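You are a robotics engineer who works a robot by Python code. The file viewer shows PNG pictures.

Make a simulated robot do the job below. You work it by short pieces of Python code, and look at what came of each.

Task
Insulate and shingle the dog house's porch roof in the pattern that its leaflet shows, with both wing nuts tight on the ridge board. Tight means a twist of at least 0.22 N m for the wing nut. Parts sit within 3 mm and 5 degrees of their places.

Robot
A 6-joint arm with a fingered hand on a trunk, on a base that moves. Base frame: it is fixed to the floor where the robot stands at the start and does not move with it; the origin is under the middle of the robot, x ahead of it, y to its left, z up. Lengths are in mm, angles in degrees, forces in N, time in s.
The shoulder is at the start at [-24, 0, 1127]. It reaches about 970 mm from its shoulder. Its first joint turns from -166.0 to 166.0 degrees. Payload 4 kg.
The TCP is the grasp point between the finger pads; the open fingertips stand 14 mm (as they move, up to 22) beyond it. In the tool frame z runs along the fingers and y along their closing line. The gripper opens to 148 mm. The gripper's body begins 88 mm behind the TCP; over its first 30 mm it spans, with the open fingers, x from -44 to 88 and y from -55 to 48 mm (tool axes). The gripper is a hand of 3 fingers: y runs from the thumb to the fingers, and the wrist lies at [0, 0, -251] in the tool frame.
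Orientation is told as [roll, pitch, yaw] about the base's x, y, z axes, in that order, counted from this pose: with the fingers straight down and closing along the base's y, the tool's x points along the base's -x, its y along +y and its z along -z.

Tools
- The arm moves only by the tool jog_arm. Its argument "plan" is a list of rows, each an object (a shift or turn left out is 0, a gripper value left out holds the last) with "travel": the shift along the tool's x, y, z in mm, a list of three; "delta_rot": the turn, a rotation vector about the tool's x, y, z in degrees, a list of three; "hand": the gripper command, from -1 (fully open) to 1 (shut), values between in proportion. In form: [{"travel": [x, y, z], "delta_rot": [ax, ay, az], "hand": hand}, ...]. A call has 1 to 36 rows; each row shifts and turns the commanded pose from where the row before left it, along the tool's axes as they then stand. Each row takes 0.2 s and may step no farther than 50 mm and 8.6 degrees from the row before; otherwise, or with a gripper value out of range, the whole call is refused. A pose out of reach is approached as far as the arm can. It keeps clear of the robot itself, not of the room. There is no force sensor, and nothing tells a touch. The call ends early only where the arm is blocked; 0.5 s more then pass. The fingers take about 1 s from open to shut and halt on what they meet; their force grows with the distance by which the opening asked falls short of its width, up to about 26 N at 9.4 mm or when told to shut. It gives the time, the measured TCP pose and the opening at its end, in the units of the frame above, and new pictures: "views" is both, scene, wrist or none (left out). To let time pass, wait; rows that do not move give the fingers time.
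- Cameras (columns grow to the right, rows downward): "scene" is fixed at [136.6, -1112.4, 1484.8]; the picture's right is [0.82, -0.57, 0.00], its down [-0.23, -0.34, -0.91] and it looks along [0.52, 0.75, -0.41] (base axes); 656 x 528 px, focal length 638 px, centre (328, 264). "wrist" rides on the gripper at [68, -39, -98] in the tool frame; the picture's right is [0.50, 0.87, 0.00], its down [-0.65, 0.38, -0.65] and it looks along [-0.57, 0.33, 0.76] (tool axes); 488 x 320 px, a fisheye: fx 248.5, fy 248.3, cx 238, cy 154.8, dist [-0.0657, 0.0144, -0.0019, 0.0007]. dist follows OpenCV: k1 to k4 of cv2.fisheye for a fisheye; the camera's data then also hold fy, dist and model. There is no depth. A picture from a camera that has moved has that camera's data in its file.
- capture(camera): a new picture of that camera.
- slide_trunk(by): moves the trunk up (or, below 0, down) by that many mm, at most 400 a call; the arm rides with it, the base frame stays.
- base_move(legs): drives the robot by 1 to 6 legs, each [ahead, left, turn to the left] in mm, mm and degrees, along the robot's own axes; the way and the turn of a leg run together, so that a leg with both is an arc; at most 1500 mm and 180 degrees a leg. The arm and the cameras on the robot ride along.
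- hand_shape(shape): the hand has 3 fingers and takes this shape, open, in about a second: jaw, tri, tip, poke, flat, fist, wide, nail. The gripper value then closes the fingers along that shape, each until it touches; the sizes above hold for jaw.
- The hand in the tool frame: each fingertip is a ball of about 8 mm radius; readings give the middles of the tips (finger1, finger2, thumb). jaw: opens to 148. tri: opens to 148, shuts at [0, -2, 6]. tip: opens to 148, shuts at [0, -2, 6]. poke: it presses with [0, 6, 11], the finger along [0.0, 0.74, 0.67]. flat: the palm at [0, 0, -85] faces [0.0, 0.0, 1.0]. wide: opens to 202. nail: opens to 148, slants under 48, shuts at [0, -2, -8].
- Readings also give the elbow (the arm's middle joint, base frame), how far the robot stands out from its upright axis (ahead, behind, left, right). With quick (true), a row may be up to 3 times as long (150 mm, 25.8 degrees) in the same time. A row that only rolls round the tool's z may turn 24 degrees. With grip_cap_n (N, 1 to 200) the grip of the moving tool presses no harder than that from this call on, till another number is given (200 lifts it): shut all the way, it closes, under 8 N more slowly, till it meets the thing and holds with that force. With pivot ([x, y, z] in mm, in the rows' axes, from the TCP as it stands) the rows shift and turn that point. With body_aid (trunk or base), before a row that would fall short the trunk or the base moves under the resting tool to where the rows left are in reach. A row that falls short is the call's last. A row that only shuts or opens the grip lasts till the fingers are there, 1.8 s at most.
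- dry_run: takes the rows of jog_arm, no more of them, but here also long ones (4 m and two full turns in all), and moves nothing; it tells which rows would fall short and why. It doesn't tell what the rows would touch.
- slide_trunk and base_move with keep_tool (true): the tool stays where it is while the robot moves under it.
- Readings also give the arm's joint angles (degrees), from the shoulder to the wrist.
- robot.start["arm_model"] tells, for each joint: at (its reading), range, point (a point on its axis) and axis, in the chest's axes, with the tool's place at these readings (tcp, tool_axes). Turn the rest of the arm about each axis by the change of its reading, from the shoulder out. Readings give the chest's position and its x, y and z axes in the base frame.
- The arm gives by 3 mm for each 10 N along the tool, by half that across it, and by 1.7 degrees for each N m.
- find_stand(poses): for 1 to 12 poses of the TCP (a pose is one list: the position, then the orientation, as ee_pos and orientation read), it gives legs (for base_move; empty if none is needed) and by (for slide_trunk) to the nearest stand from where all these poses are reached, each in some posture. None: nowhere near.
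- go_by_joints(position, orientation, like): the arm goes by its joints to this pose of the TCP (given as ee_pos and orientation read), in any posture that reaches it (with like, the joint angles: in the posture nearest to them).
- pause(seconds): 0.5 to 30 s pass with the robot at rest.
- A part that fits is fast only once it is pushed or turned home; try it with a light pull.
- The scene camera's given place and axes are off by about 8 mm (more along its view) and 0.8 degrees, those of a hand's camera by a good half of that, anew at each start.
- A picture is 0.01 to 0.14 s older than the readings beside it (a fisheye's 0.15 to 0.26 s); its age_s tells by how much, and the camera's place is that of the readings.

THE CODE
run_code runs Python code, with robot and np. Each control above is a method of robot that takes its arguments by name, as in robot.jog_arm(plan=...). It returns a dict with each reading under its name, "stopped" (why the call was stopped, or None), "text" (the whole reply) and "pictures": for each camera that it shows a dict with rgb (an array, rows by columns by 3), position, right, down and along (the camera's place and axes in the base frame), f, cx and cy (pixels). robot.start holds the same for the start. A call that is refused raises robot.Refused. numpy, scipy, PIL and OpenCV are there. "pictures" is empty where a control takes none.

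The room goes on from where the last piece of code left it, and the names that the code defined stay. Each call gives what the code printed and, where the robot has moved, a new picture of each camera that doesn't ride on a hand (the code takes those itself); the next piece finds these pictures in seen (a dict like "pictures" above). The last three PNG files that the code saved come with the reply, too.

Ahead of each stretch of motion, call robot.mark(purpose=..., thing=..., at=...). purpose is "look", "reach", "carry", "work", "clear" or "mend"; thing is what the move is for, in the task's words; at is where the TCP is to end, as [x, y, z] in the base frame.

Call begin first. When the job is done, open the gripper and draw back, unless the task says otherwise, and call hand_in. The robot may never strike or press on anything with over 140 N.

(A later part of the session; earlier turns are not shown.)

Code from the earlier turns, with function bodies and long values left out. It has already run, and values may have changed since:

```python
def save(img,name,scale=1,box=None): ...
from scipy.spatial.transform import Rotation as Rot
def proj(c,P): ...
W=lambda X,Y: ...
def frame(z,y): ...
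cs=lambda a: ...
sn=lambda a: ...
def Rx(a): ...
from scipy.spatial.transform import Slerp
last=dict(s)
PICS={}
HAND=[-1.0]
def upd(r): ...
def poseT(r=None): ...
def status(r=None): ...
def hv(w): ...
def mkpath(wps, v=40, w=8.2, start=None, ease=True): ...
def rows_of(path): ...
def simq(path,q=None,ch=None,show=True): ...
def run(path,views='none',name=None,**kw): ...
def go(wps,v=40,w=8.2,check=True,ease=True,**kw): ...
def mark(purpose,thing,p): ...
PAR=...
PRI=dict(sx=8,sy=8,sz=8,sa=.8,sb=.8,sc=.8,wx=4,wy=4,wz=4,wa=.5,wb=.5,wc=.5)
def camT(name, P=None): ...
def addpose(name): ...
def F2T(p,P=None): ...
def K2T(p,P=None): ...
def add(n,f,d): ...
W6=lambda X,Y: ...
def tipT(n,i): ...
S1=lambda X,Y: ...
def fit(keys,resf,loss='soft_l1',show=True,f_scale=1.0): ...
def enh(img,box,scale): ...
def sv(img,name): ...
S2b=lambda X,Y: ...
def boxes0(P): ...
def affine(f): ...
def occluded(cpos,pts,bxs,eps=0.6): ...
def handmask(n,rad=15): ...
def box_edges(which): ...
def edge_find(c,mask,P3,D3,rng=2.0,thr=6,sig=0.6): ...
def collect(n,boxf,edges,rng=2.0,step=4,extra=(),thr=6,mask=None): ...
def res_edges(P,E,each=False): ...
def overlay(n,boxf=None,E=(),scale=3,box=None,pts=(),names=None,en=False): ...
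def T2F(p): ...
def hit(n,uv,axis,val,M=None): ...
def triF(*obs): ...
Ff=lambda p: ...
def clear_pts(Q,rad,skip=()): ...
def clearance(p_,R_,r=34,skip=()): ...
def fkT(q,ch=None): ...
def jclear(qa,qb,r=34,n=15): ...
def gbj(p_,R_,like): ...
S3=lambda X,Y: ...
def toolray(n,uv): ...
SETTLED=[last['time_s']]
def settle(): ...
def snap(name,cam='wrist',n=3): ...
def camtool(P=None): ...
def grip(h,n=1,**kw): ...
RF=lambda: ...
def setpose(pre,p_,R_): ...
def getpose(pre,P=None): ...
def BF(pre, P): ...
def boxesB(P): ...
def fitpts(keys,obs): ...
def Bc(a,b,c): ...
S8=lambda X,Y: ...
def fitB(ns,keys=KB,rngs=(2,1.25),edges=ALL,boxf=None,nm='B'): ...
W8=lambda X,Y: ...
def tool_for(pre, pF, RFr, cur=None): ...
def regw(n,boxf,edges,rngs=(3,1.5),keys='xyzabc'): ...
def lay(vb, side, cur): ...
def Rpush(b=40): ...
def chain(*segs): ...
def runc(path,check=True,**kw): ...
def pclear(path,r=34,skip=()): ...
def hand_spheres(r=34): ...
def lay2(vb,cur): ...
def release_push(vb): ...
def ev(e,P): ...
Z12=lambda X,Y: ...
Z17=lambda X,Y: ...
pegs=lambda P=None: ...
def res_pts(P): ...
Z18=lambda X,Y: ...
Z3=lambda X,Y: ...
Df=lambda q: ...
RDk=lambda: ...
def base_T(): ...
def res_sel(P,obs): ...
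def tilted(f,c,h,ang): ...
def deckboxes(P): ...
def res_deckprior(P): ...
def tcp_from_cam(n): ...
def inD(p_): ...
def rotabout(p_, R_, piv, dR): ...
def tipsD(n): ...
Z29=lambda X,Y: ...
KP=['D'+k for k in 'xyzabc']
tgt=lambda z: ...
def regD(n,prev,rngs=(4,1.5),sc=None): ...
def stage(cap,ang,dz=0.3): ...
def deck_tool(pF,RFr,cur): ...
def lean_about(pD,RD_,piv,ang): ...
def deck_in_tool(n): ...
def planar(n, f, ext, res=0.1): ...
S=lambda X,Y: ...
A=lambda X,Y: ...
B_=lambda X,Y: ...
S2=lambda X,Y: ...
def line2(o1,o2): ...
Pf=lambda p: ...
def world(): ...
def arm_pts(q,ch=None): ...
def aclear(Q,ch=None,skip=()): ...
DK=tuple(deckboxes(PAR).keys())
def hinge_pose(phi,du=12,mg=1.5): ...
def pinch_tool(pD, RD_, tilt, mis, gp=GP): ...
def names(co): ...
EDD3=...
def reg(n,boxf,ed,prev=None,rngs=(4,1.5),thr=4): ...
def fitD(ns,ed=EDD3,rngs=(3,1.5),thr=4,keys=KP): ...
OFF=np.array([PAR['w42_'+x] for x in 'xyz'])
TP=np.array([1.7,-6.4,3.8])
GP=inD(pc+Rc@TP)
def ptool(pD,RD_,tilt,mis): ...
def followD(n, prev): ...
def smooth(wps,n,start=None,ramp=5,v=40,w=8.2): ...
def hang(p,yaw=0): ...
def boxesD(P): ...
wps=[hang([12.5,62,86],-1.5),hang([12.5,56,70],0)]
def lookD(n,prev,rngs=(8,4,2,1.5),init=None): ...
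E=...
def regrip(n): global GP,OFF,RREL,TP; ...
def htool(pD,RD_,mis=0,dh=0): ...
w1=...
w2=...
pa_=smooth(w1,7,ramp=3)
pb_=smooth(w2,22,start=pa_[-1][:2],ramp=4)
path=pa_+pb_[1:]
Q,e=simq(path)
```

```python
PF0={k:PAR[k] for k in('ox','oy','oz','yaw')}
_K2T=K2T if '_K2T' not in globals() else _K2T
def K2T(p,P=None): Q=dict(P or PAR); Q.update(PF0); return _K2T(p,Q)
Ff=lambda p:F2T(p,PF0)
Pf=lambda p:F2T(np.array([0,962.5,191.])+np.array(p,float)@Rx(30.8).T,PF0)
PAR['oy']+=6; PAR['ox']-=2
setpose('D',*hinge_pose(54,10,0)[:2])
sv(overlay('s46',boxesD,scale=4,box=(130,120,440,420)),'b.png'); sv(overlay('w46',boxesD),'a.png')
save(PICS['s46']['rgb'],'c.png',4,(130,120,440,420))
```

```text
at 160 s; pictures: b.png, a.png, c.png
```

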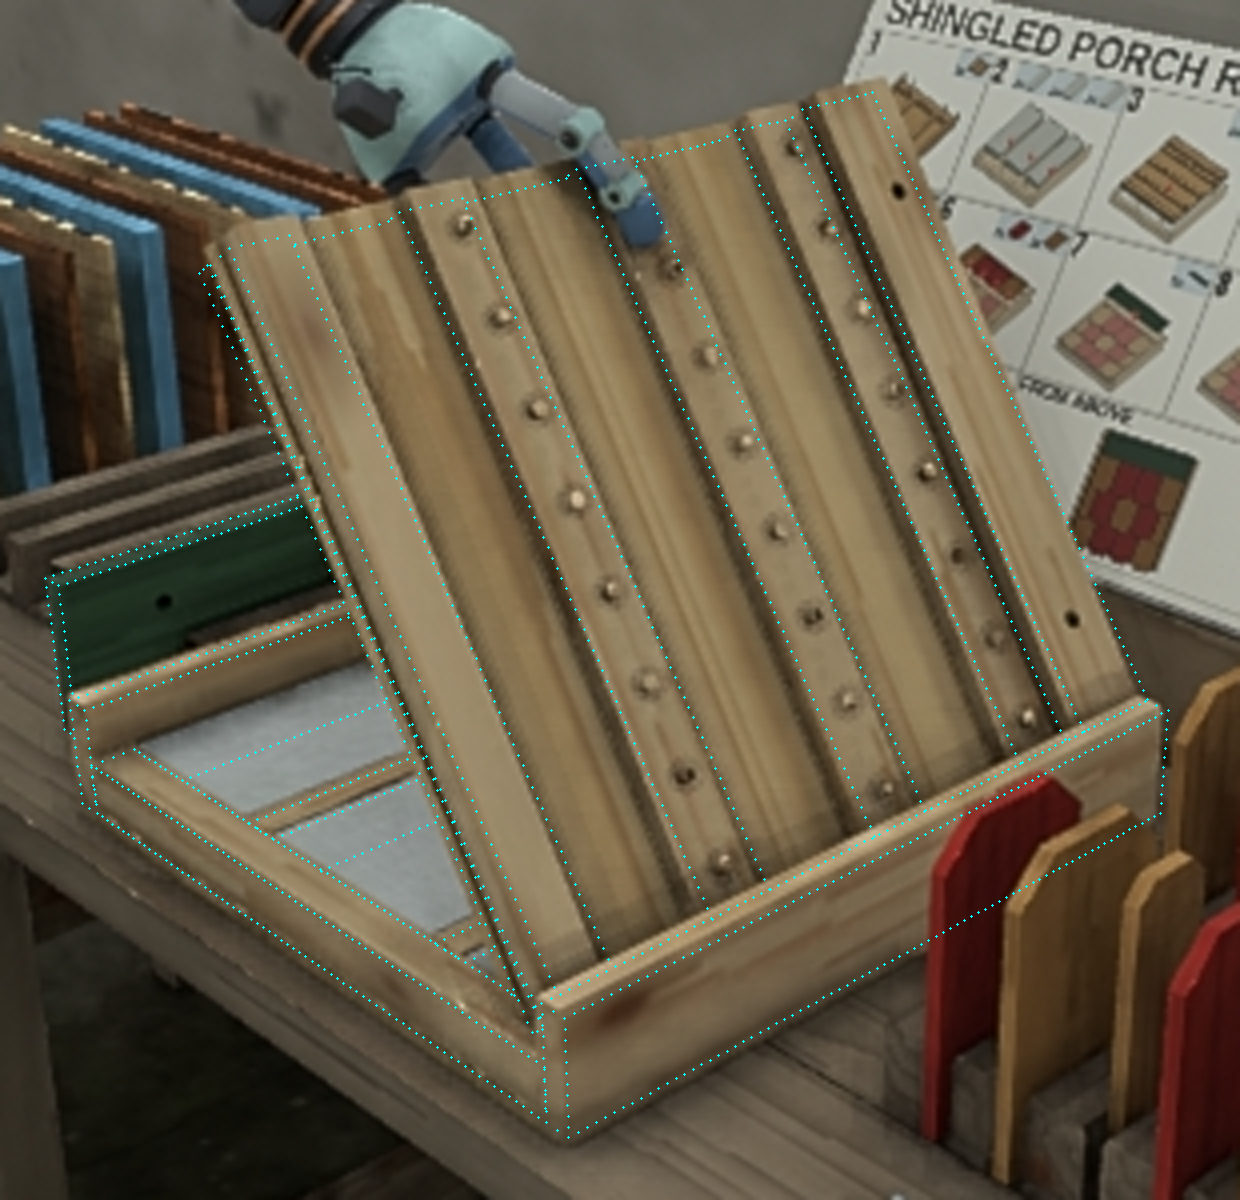

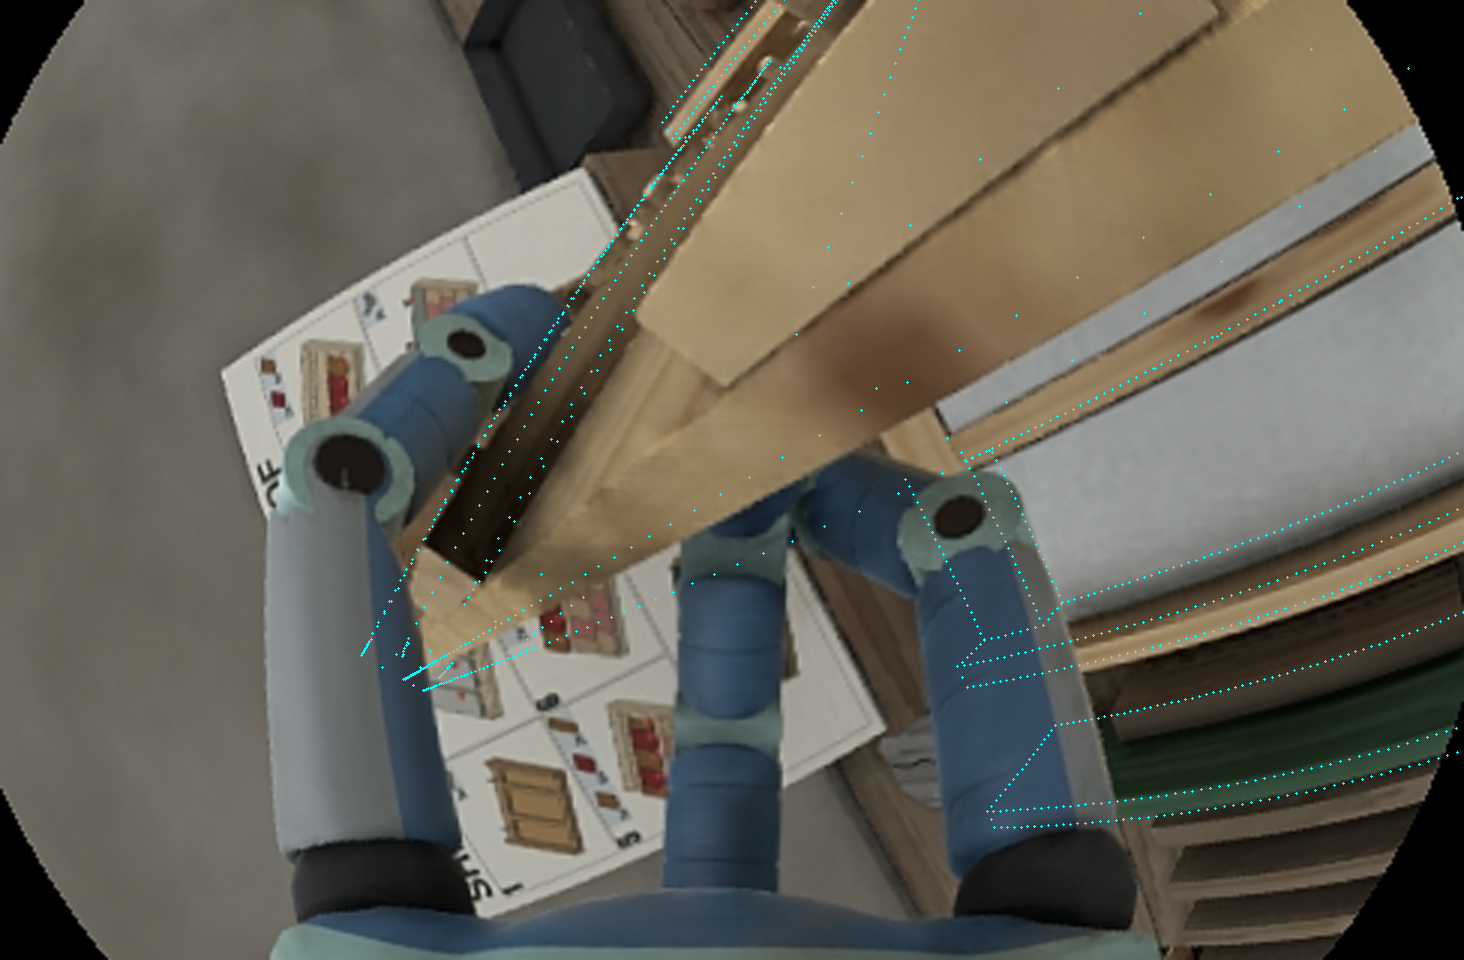

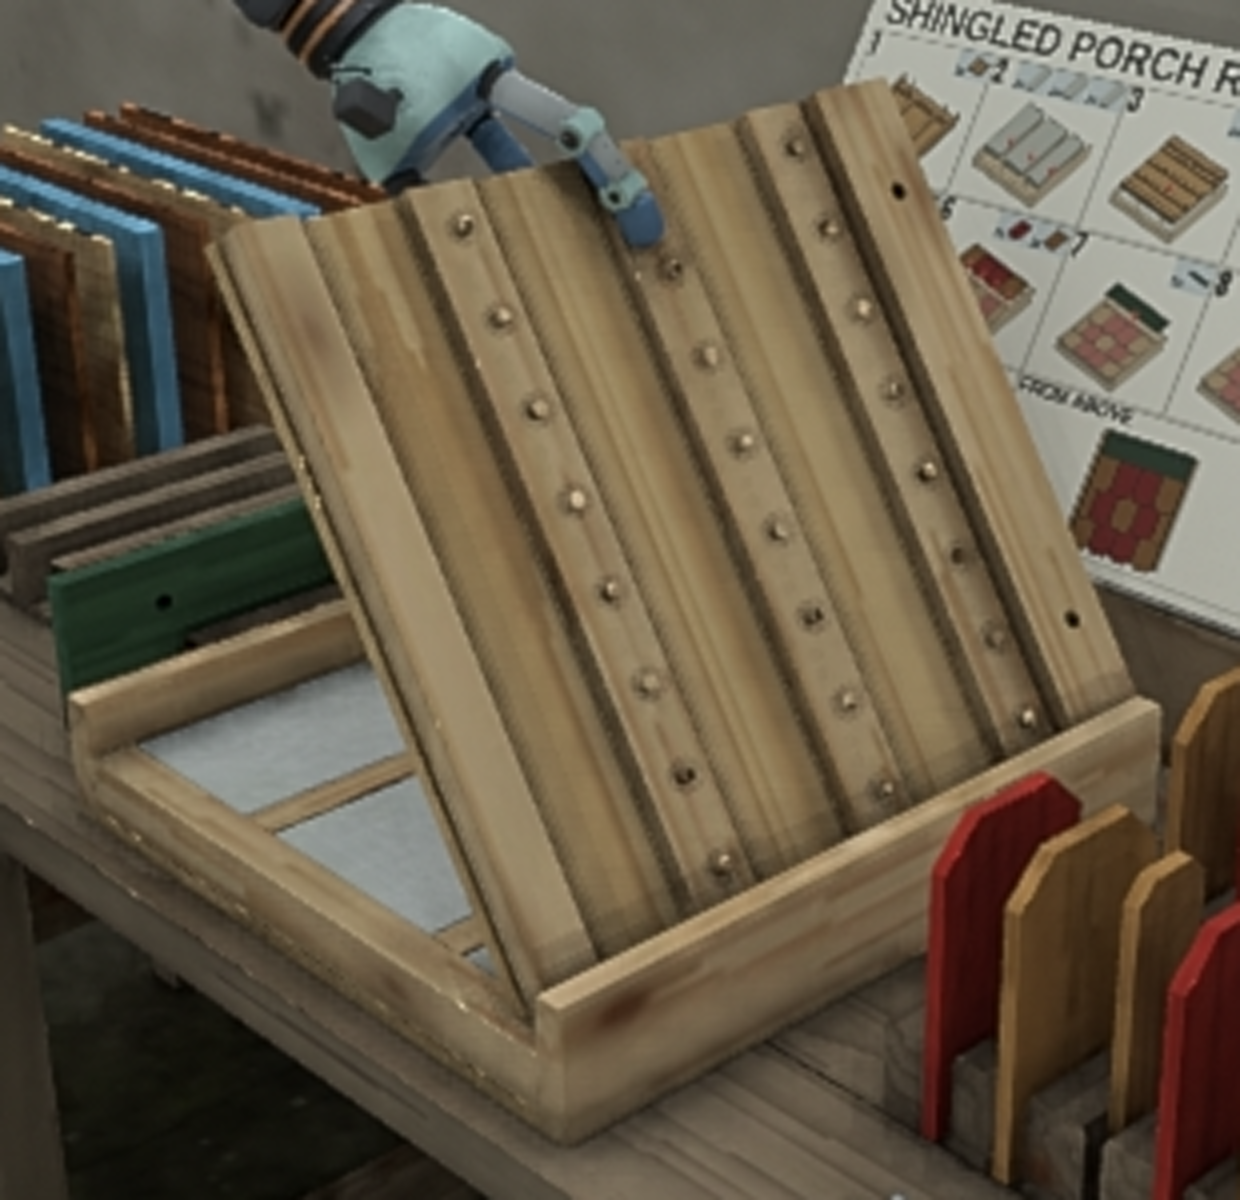

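```python
EDF={'sideR':'u01 u11 v01 v11 h00 h10 h01','sideL':'u01 u11 v01 h00 h01','railF':'v01 v11','raf1':'u01 u11','raf2':'u01 u11','railB':'v01'}
EDS=dict(EDD3,sheet='u11 v00 v01 u00')
setpose('D',np.array([12.4,39,28.5]),Rx(56.5))
for x in 'xyz': PRI['w46_'+x]=2
for x in 'abc': PRI['w46_'+x]=.4
for rng in(5,3,1.5):
    E=collect('s46',boxesD,EDS,rng,thr=4)+collect('s46',boxesD,EDF,rng,thr=4)+collect('w46',boxesD,dict(EDF,ridge='u01 u11'),rng,thr=4)
    fit(KP+['ox','oy','yaw']+['w46_'+x for x in 'xyzabc'],lambda P:res_edges(P,E),show=rng<2)
print([round(PAR['w46_'+x],2) for x in 'xyzabc'])
sv(overlay('s46',boxesD,E,scale=4,box=(130,120,440,420)),'b.png'); sv(overlay('w46',boxesD,E),'a.png'); print(tipsD('w46'))
```

```text
Dx=8.76±1.93 Dy=42.98±3.04 Dz=30.76±1.06 Da=56.75±0.12 Db=-0.12±0.09 Dc=-0.41±0.21 ox=24.12±0.20 oy=10.06±0.18 yaw=-0.97±0.04
[-2.16, 0.79, 0.03, -0.25, 0.03, 0.0]
[array([208. , 322.5, -23.2]), array([178. , 326.1,  -8.9]), array([208.9, 317. ,  22.1])]
at 160 s; pictures: b.png, a.png
```

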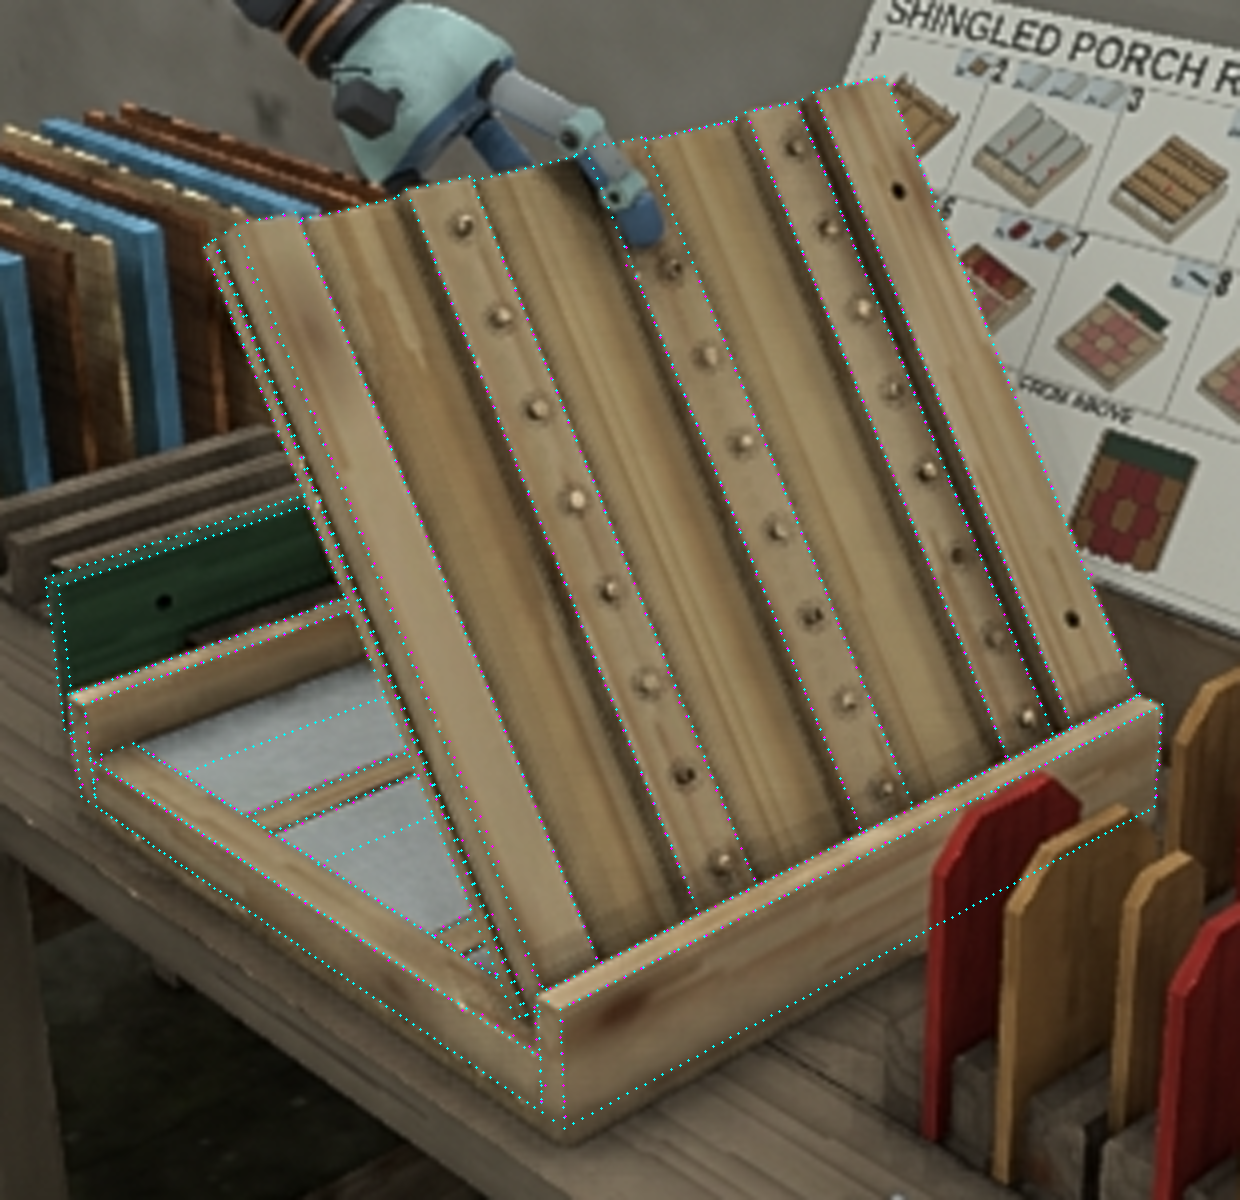

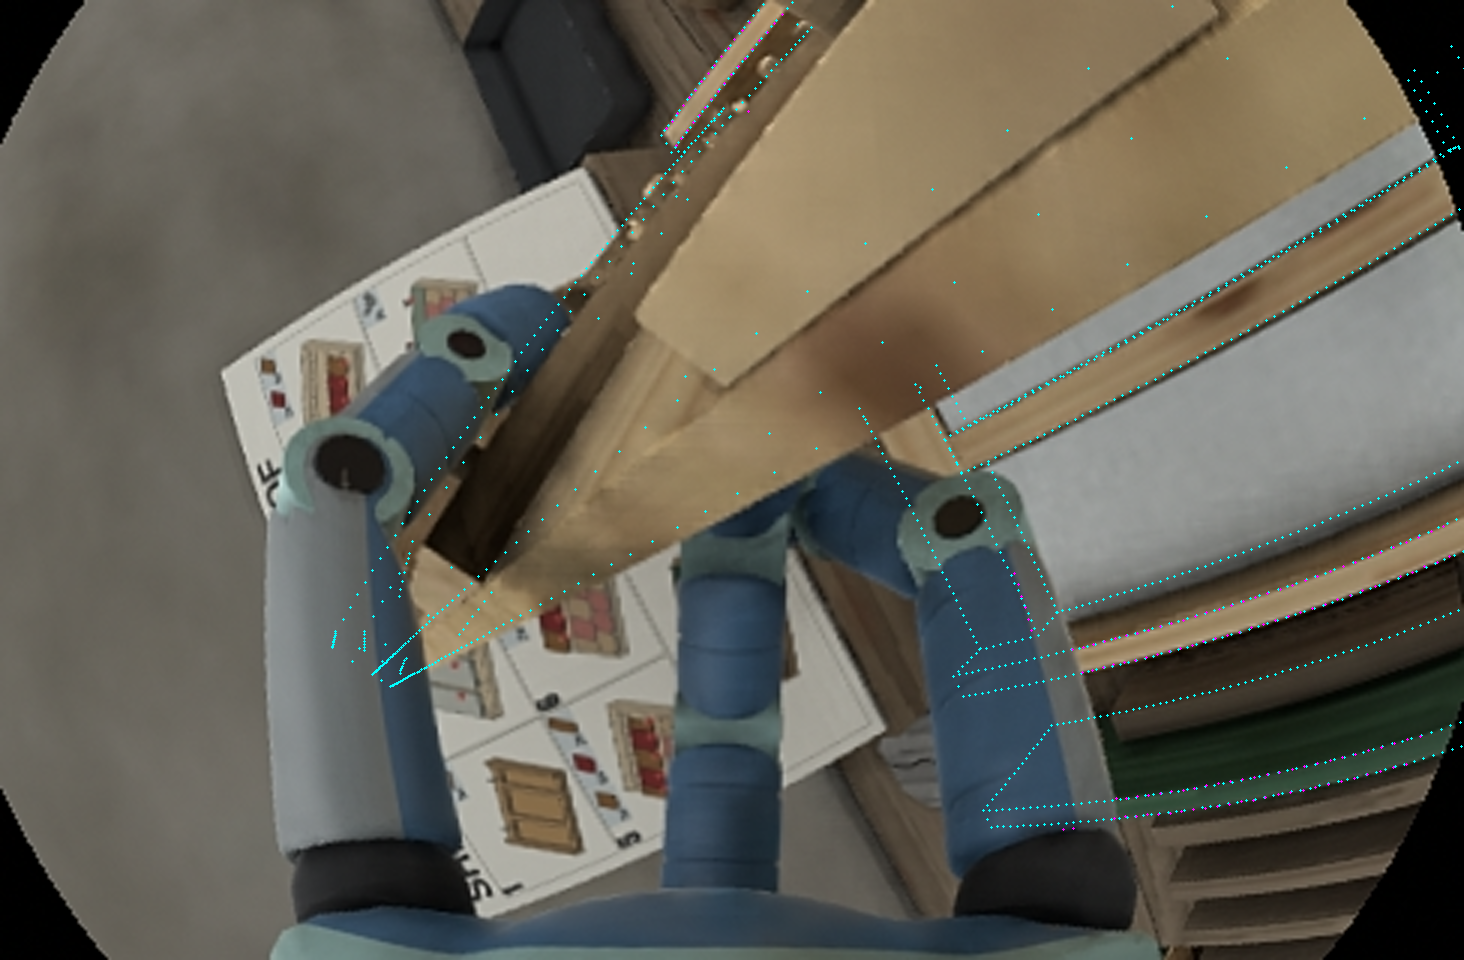

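```python
PAR['Dx']=10; PAR['Dy']=41; PAR['Dz']=29.5
for rng in(3,1.5):
    E=collect('s46',boxesD,EDS,rng,thr=4); fit(['Dx','Dy','Da','Db','Dc'],lambda P:res_edges(P,E),show=rng<2)
pc,Rc=tcp_from_cam('w46'); print(inD(pc),np.degrees(Rot.from_matrix((RDk()@frame([sn(20),-cs(20),0],[0,0,-1])).T@Rc).as_rotvec()))
OFF=pc-poseT()[0]; print(OFF)
GP=np.array([214.5,320,9.0]); TP=np.array([0,-5.7,5.])
pD,RD_=getpose('D'); pn,Rn=ptool(pD,RD_,20,0); pa,Ra=poseT(); print(pn-pa)
hs=Slerp([0,1],Rot.from_matrix([Ra,Rn]))
path=[(pa,Ra,HAND[0])]+[(pa+(pn-pa)*t,hs(t).as_matrix(),h) for t,h in((.1,hv(40)),(.35,hv(66)),(.65,hv(74)),(.9,hv(74)),(1,hv(74)),(1,hv(74)))]
mark('mend','deck',pn); runc(path)
snap('w47'); snap('s47','scene'); addpose('w47')
for x in 'xyzabc': PAR['w47_'+x]=PAR['w46_'+x]
print(last['fingertips']); sv(overlay('w47',boxesD),'a.png'); sv(overlay('s47',boxesD,scale=4,box=(130,120,440,420)),'b.png')
```

```text
Dx=10.71±0.61 Dy=45.95±1.16 Da=56.75±0.12 Db=-0.23±0.03 Dc=-0.58±0.12
[201.3 317.6 -14.8] [10.3 -1.8 -7.2]
[-3.7  1.1 -1.8]
[ 11.1 -11.5  16. ]
rows 6 err 0.2 margin 39 max dq [2. 0. 2. 6. 1. 5.] end [  2.  11. 101. -45.  46. -68.]
t 162.0 T [257.9 230.8 291.1] z [0.335, -0.52, -0.786] y [-0.0, 0.834, -0.552] w 74.0 q [  1.  12. 101. -45.  45. -69.] stop None
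[[38.5, 22.7, 6.3], [-39.3, 23.4, 6.2], [0.1, -45.1, 5.9]]
at 163 s; pictures: scene, a.png, b.png
```

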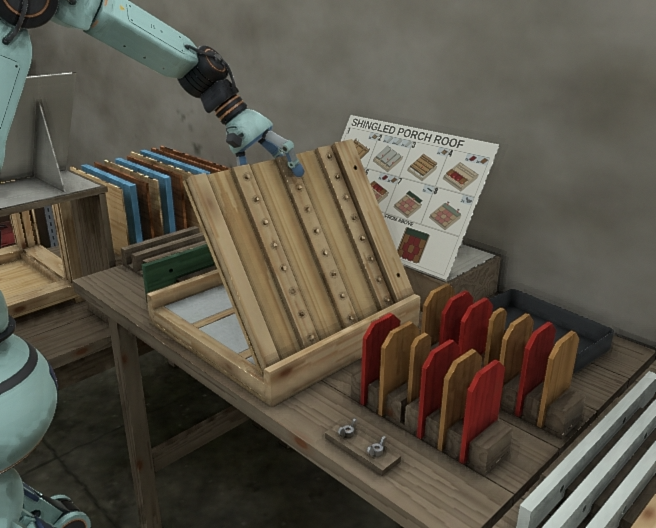

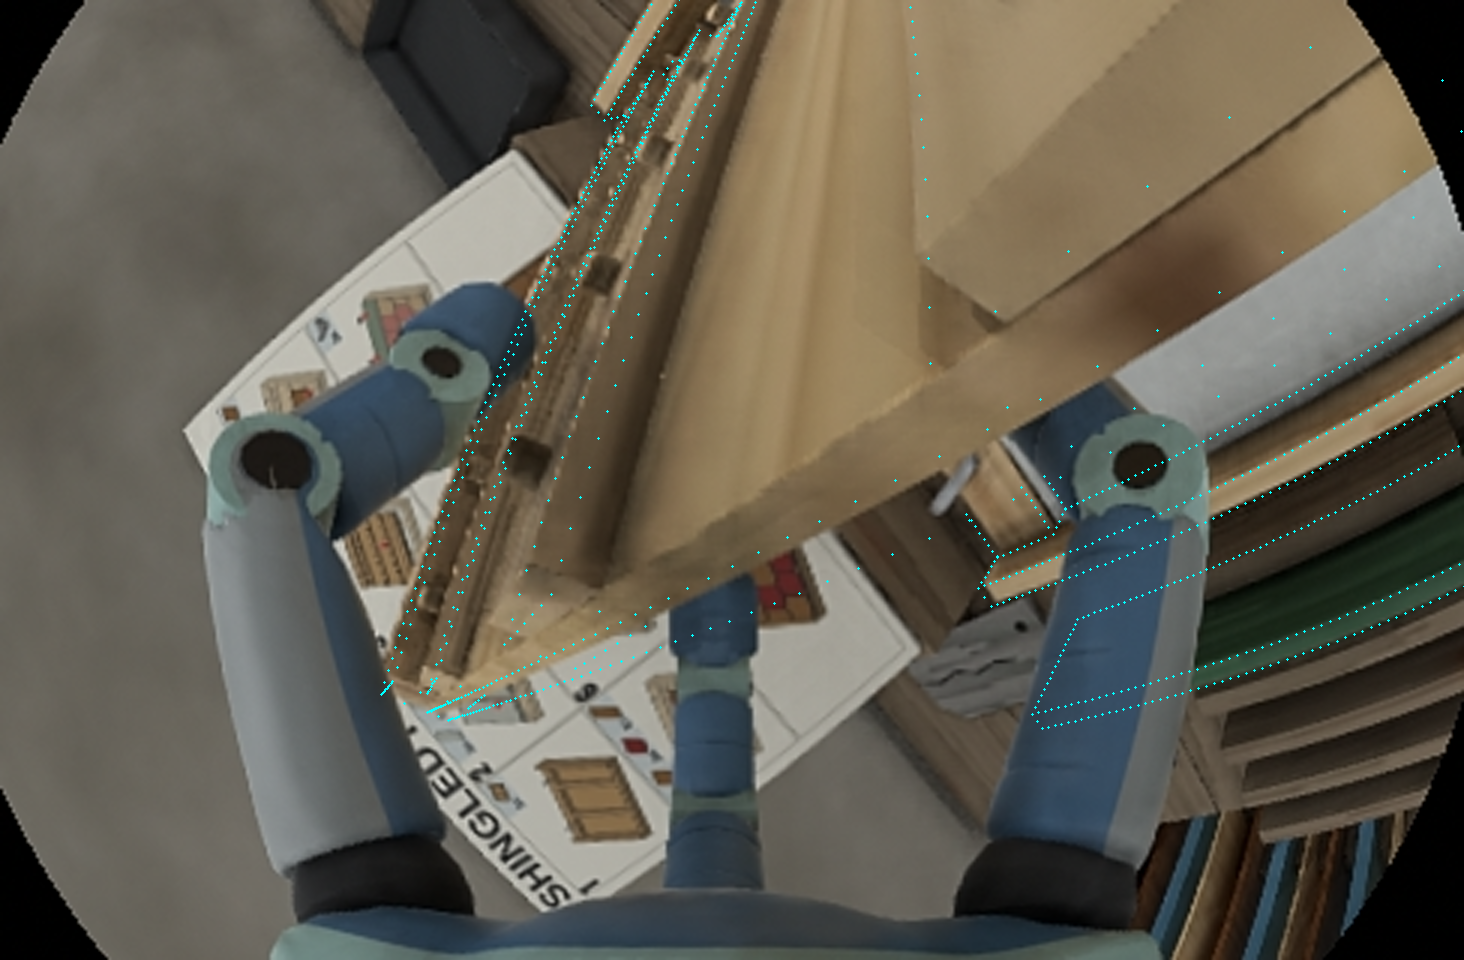

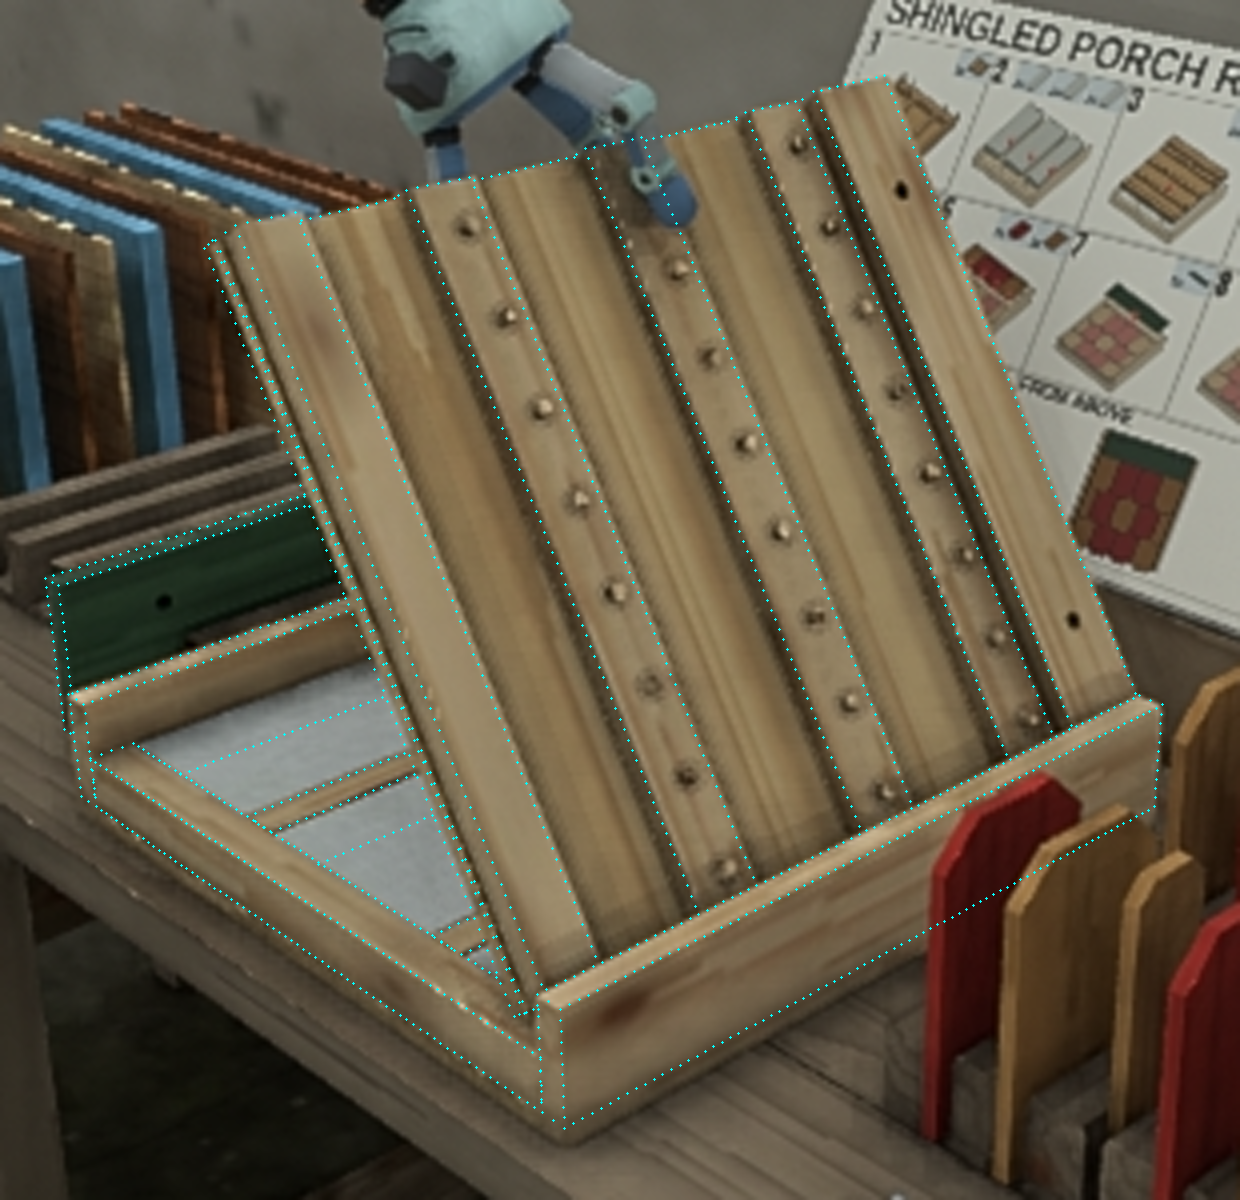

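```python
PAR['Dy']-=5
for x in 'xyz': PRI['w47_'+x]=2
for x in 'abc': PRI['w47_'+x]=.4
ptsD=[((134.7,362.2,16.8),W(918,264)),((134.7,362.2,8.9),W(1005,325)),((202,362.2,19.7),W(525,565)),((202,362.2,8.9),W(603,587))]
def rp(P):
    c=camT('w47',P); return ((proj(c,BF('D',P)([a for a,b in ptsD]))-np.array([b for a,b in ptsD]))/.7).ravel()
for i,rng in enumerate((3,3,1.5)):
    E=collect('s47',boxesD,EDS,rng,thr=4)+collect('s47',boxesD,EDF,rng,thr=4)+collect('w47',boxesD,dict(EDF,ridge='u01 u11'),rng,thr=4)
    if i: E+=collect('w47',deckboxes,EDD3,rng,thr=4)
    fit(KP+['ox','oy','yaw']+['w47_'+x for x in 'xyzabc'],lambda P:np.r_[res_edges(P,E),rp(P)],show=rng<2)
print([round(PAR['w47_'+x],2) for x in 'xyzabc'])
sv(overlay('w47',boxesD,E),'a.png'); print(tipsD('w47'),inD(tcp_from_cam('w47')[0]))
```

```text
Dx=9.66±0.32 Dy=41.80±0.44 Dz=30.43±0.28 Da=57.27±0.07 Db=-0.03±0.04 Dc=-0.13±0.07 ox=24.09±0.20 oy=10.05±0.18 yaw=-0.97±0.04
[1.09, 0.65, 0.13, -0.07, 0.33, 0.04]
[array([184.7, 305.1, -32. ]), array([257.8, 331.5, -34.7]), array([222.2, 319.6,  34.8])] [219.3 324.4 -10.3]
at 163 s; pictures: a.png
```

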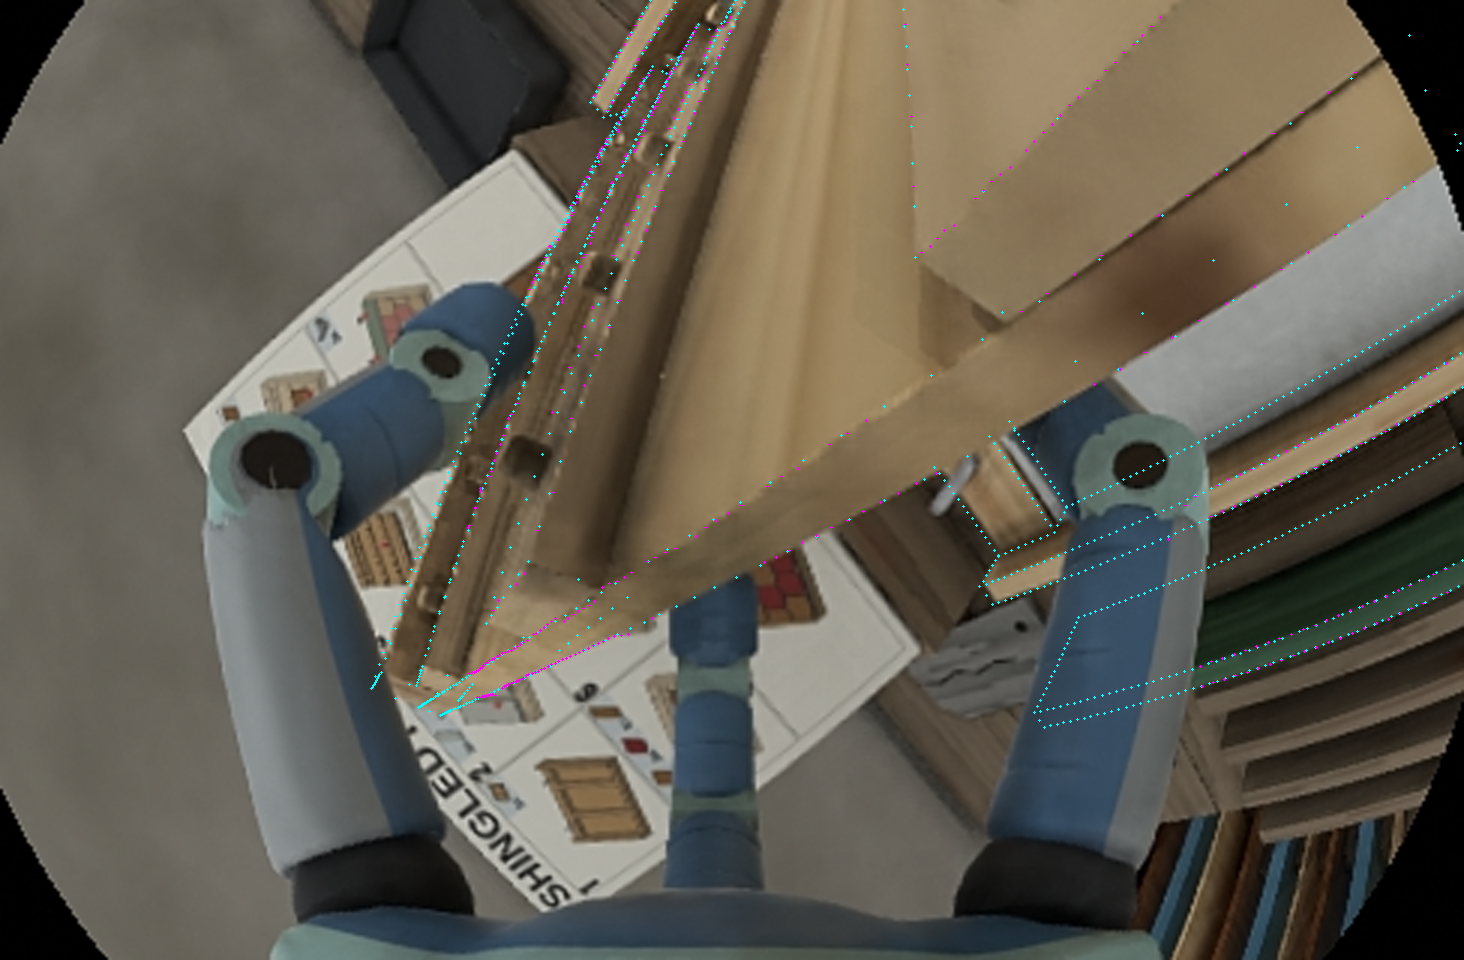

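```python
pa,Ra=poseT(); d=RDk()@(np.array([213.3,325,4.5])-inD(tcp_from_cam('w47')[0])); print(d)
mark('mend','deck',pa+d)
run([(pa,Ra,HAND[0]),(pa+d*.6,Ra,hv(66)),(pa+d,Ra,hv(52))]); grip(1.0)
upd(robot.pause(seconds=1.5)); SETTLED[0]=last['time_s']
def lookD(n,prev,rngs=(4,2,1.5),init=None,follow=True,frame_=False,box=(100,0,520,430),sc=3):
    w,s='w'+n,'s'+n; snap(w); snap(s,'scene'); print(last['fingertips'])
    pf=followD(w,'w'+prev)
    if follow: setpose('D',*pf)
    if init is not None: setpose('D',*init)
    for x in 'xyz': PRI[w+'_'+x]=2
    for x in 'abc': PRI[w+'_'+x]=.4
    for i,rng in enumerate(rngs):
        E=collect(s,boxesD,EDS,rng,thr=4)+collect(w,deckboxes,EDD3,rng,thr=4); k=list(KP)
        if i==len(rngs)-1 or frame_:
            E+=collect(w,boxesD,dict(EDF,ridge='u01 u11'),min(rng,2.5),thr=4); k+=[w+'_'+x for x in 'xyzabc']
        if frame_: E+=collect(s,boxesD,EDF,min(rng,3),thr=4); k+=['ox','oy','yaw']
        fit(k,lambda P:res_edges(P,E),show=i==len(rngs)-1)
    print('reg',[round(PAR[w+'_'+x],2) for x in 'xyzabc'],'tips',tipsD(w))
    sv(overlay(w,boxesD,E),'a.png'); sv(overlay(s,boxesD,E,scale=sc,box=box),'b.png')
    print([T2F(Df(q)).round(1) for q in[(0,0,0),(0,0,25.7),(400,0,0),(400,0,28.5),(0,362.2,0),(400,362.2,0)]])
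lookD('48','47',follow=False)
```

```text
[ -6.2 -12.1   8.5]
t 163.4 T [251.  219.4 300.2] z [0.335, -0.52, -0.786] y [-0.0, 0.834, -0.552] w 46.9 q [  3.  11. 102. -44.  45. -71.] stop None
t 165.1 T [251.  219.7 300. ] z [0.335, -0.52, -0.786] y [-0.0, 0.834, -0.552] w 21.5 q [  3.  10. 102. -44.  45. -71.] stop None
[[13.1, 10.8, 8.1], [-20.7, 11.6, 5.8], [-0.5, -20.7, 6.3]]
[[0.7, 9.3, 3.6], [-8.9, 9.2, 1.5], [-0.1, -20.1, 4.8]]
Dx=9.14±0.26 Dy=40.23±0.37 Dz=31.01±0.27 Da=57.25±0.06 Db=0.07±0.04 Dc=-0.02±0.05
reg [1.29, 0.13, 1.03, -0.05, 0.2, 0.04] tips [array([213.7, 321.4,  -5.6]), array([222. , 326.6,  -5.8]), array([215.5, 321. ,  23.8])]
[array([ 9.1, 40.2, 31. ]), array([ 9.2, 18.6, 44.9]), array([409.1,  40.1,  30.5]), array([409.2,  16.2,  45.9]), array([  9.6, 236.2, 335.6]), array([409.6, 236.1, 335.1])]
at 167 s; pictures: scene, a.png, b.png
```

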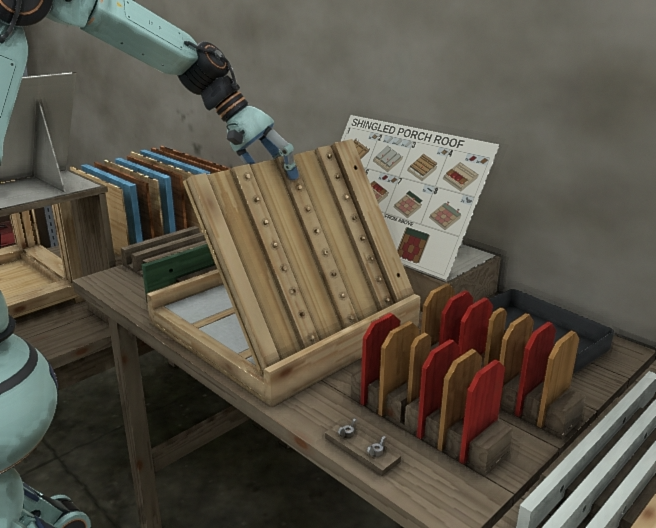

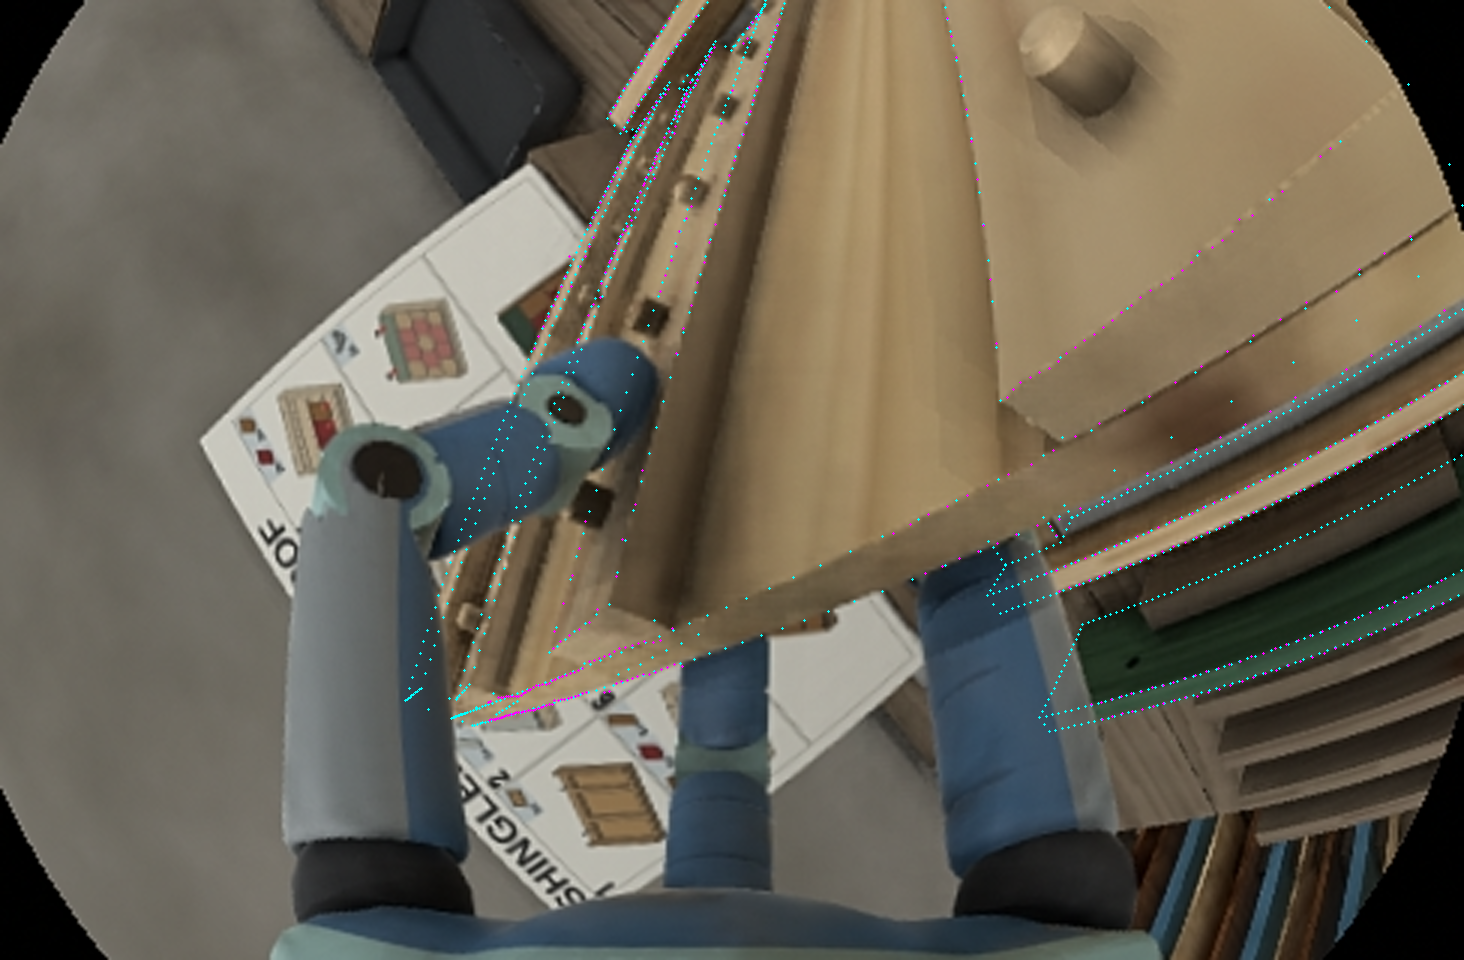

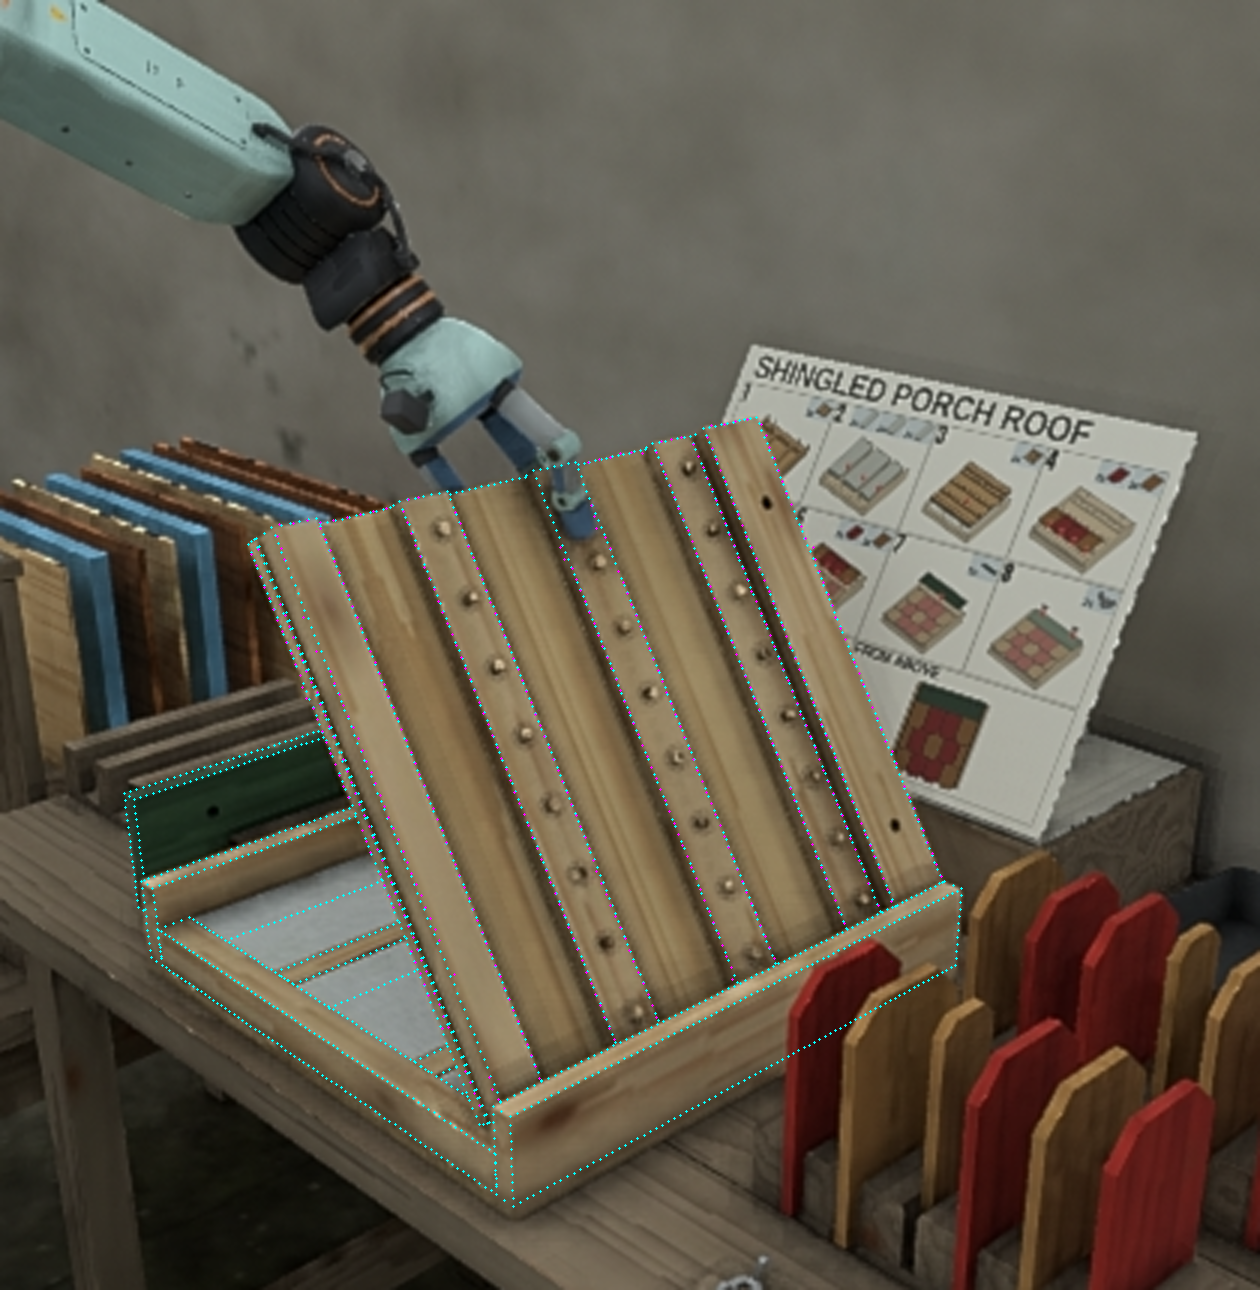

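```python
regrip('w48')
w1=[htool(np.array([9.3,vc,31+dz]),Rx(f)) for f,vc,dz in((63,42.5,.5),(72,46,1),(82,51,1.5),(90,55,2.5))]
w2=[htool(np.array(p),Rx(90)) for p in([10,55,50.],[10.5,52,74.],[11.5,30,78.],[12,10,72.])]
pa_=smooth(w1,14,ramp=4); pb_=smooth(w2,14,start=pa_[-1][:2],ramp=4); path=pa_+pb_[1:]
mark('mend','deck',path[-1][0]); runc(path)
upd(robot.pause(seconds=0.5)); SETTLED[0]=last['time_s']
lookD('49','48',rngs=(10,6,3,2,1.5))
```

```text
[216.7 322.5   9. ] [-2.1 -5.4  3.7] [-1.  -0.5 -1. ]
rows 28 err 0.2 margin 39 max dq [3. 2. 4. 7. 4. 7.] end [  40.   29.   54.   18.   76. -132.]
t 173.2 T [248.8  11.2 389.8] z [0.345, -0.008, -0.938] y [0.001, 1.0, -0.008] w 17.4 q [  40.   29.   54.   18.   76. -132.] stop None
[[7.3, 6.2, 6.8], [-3.4, 8.1, -0.5], [-0.4, -20.8, 5.7]]
Dx=2.37±2.07 Dy=-11.39±2.27 Dz=78.24±1.43 Da=88.86±0.21 Db=1.36±0.24 Dc=2.35±0.12
reg [-0.4, -0.5, 0.02, 0.78, -0.64, -0.04] tips [array([212. , 313.4,  -6.8]), array([219.2, 324.2,  -8.2]), array([218. , 316.6,  20.5])]
[array([  2.4, -11.4,  78.2]), array([  3.4, -37.1,  78.7]), array([401.9,   5. ,  68.7]), array([403.1, -23.4,  69.3]), array([ 10.7,  -3.8, 440.3]), array([410.2,  12.6, 430.7])]
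at 174 s; pictures: scene, a.png, b.png
```

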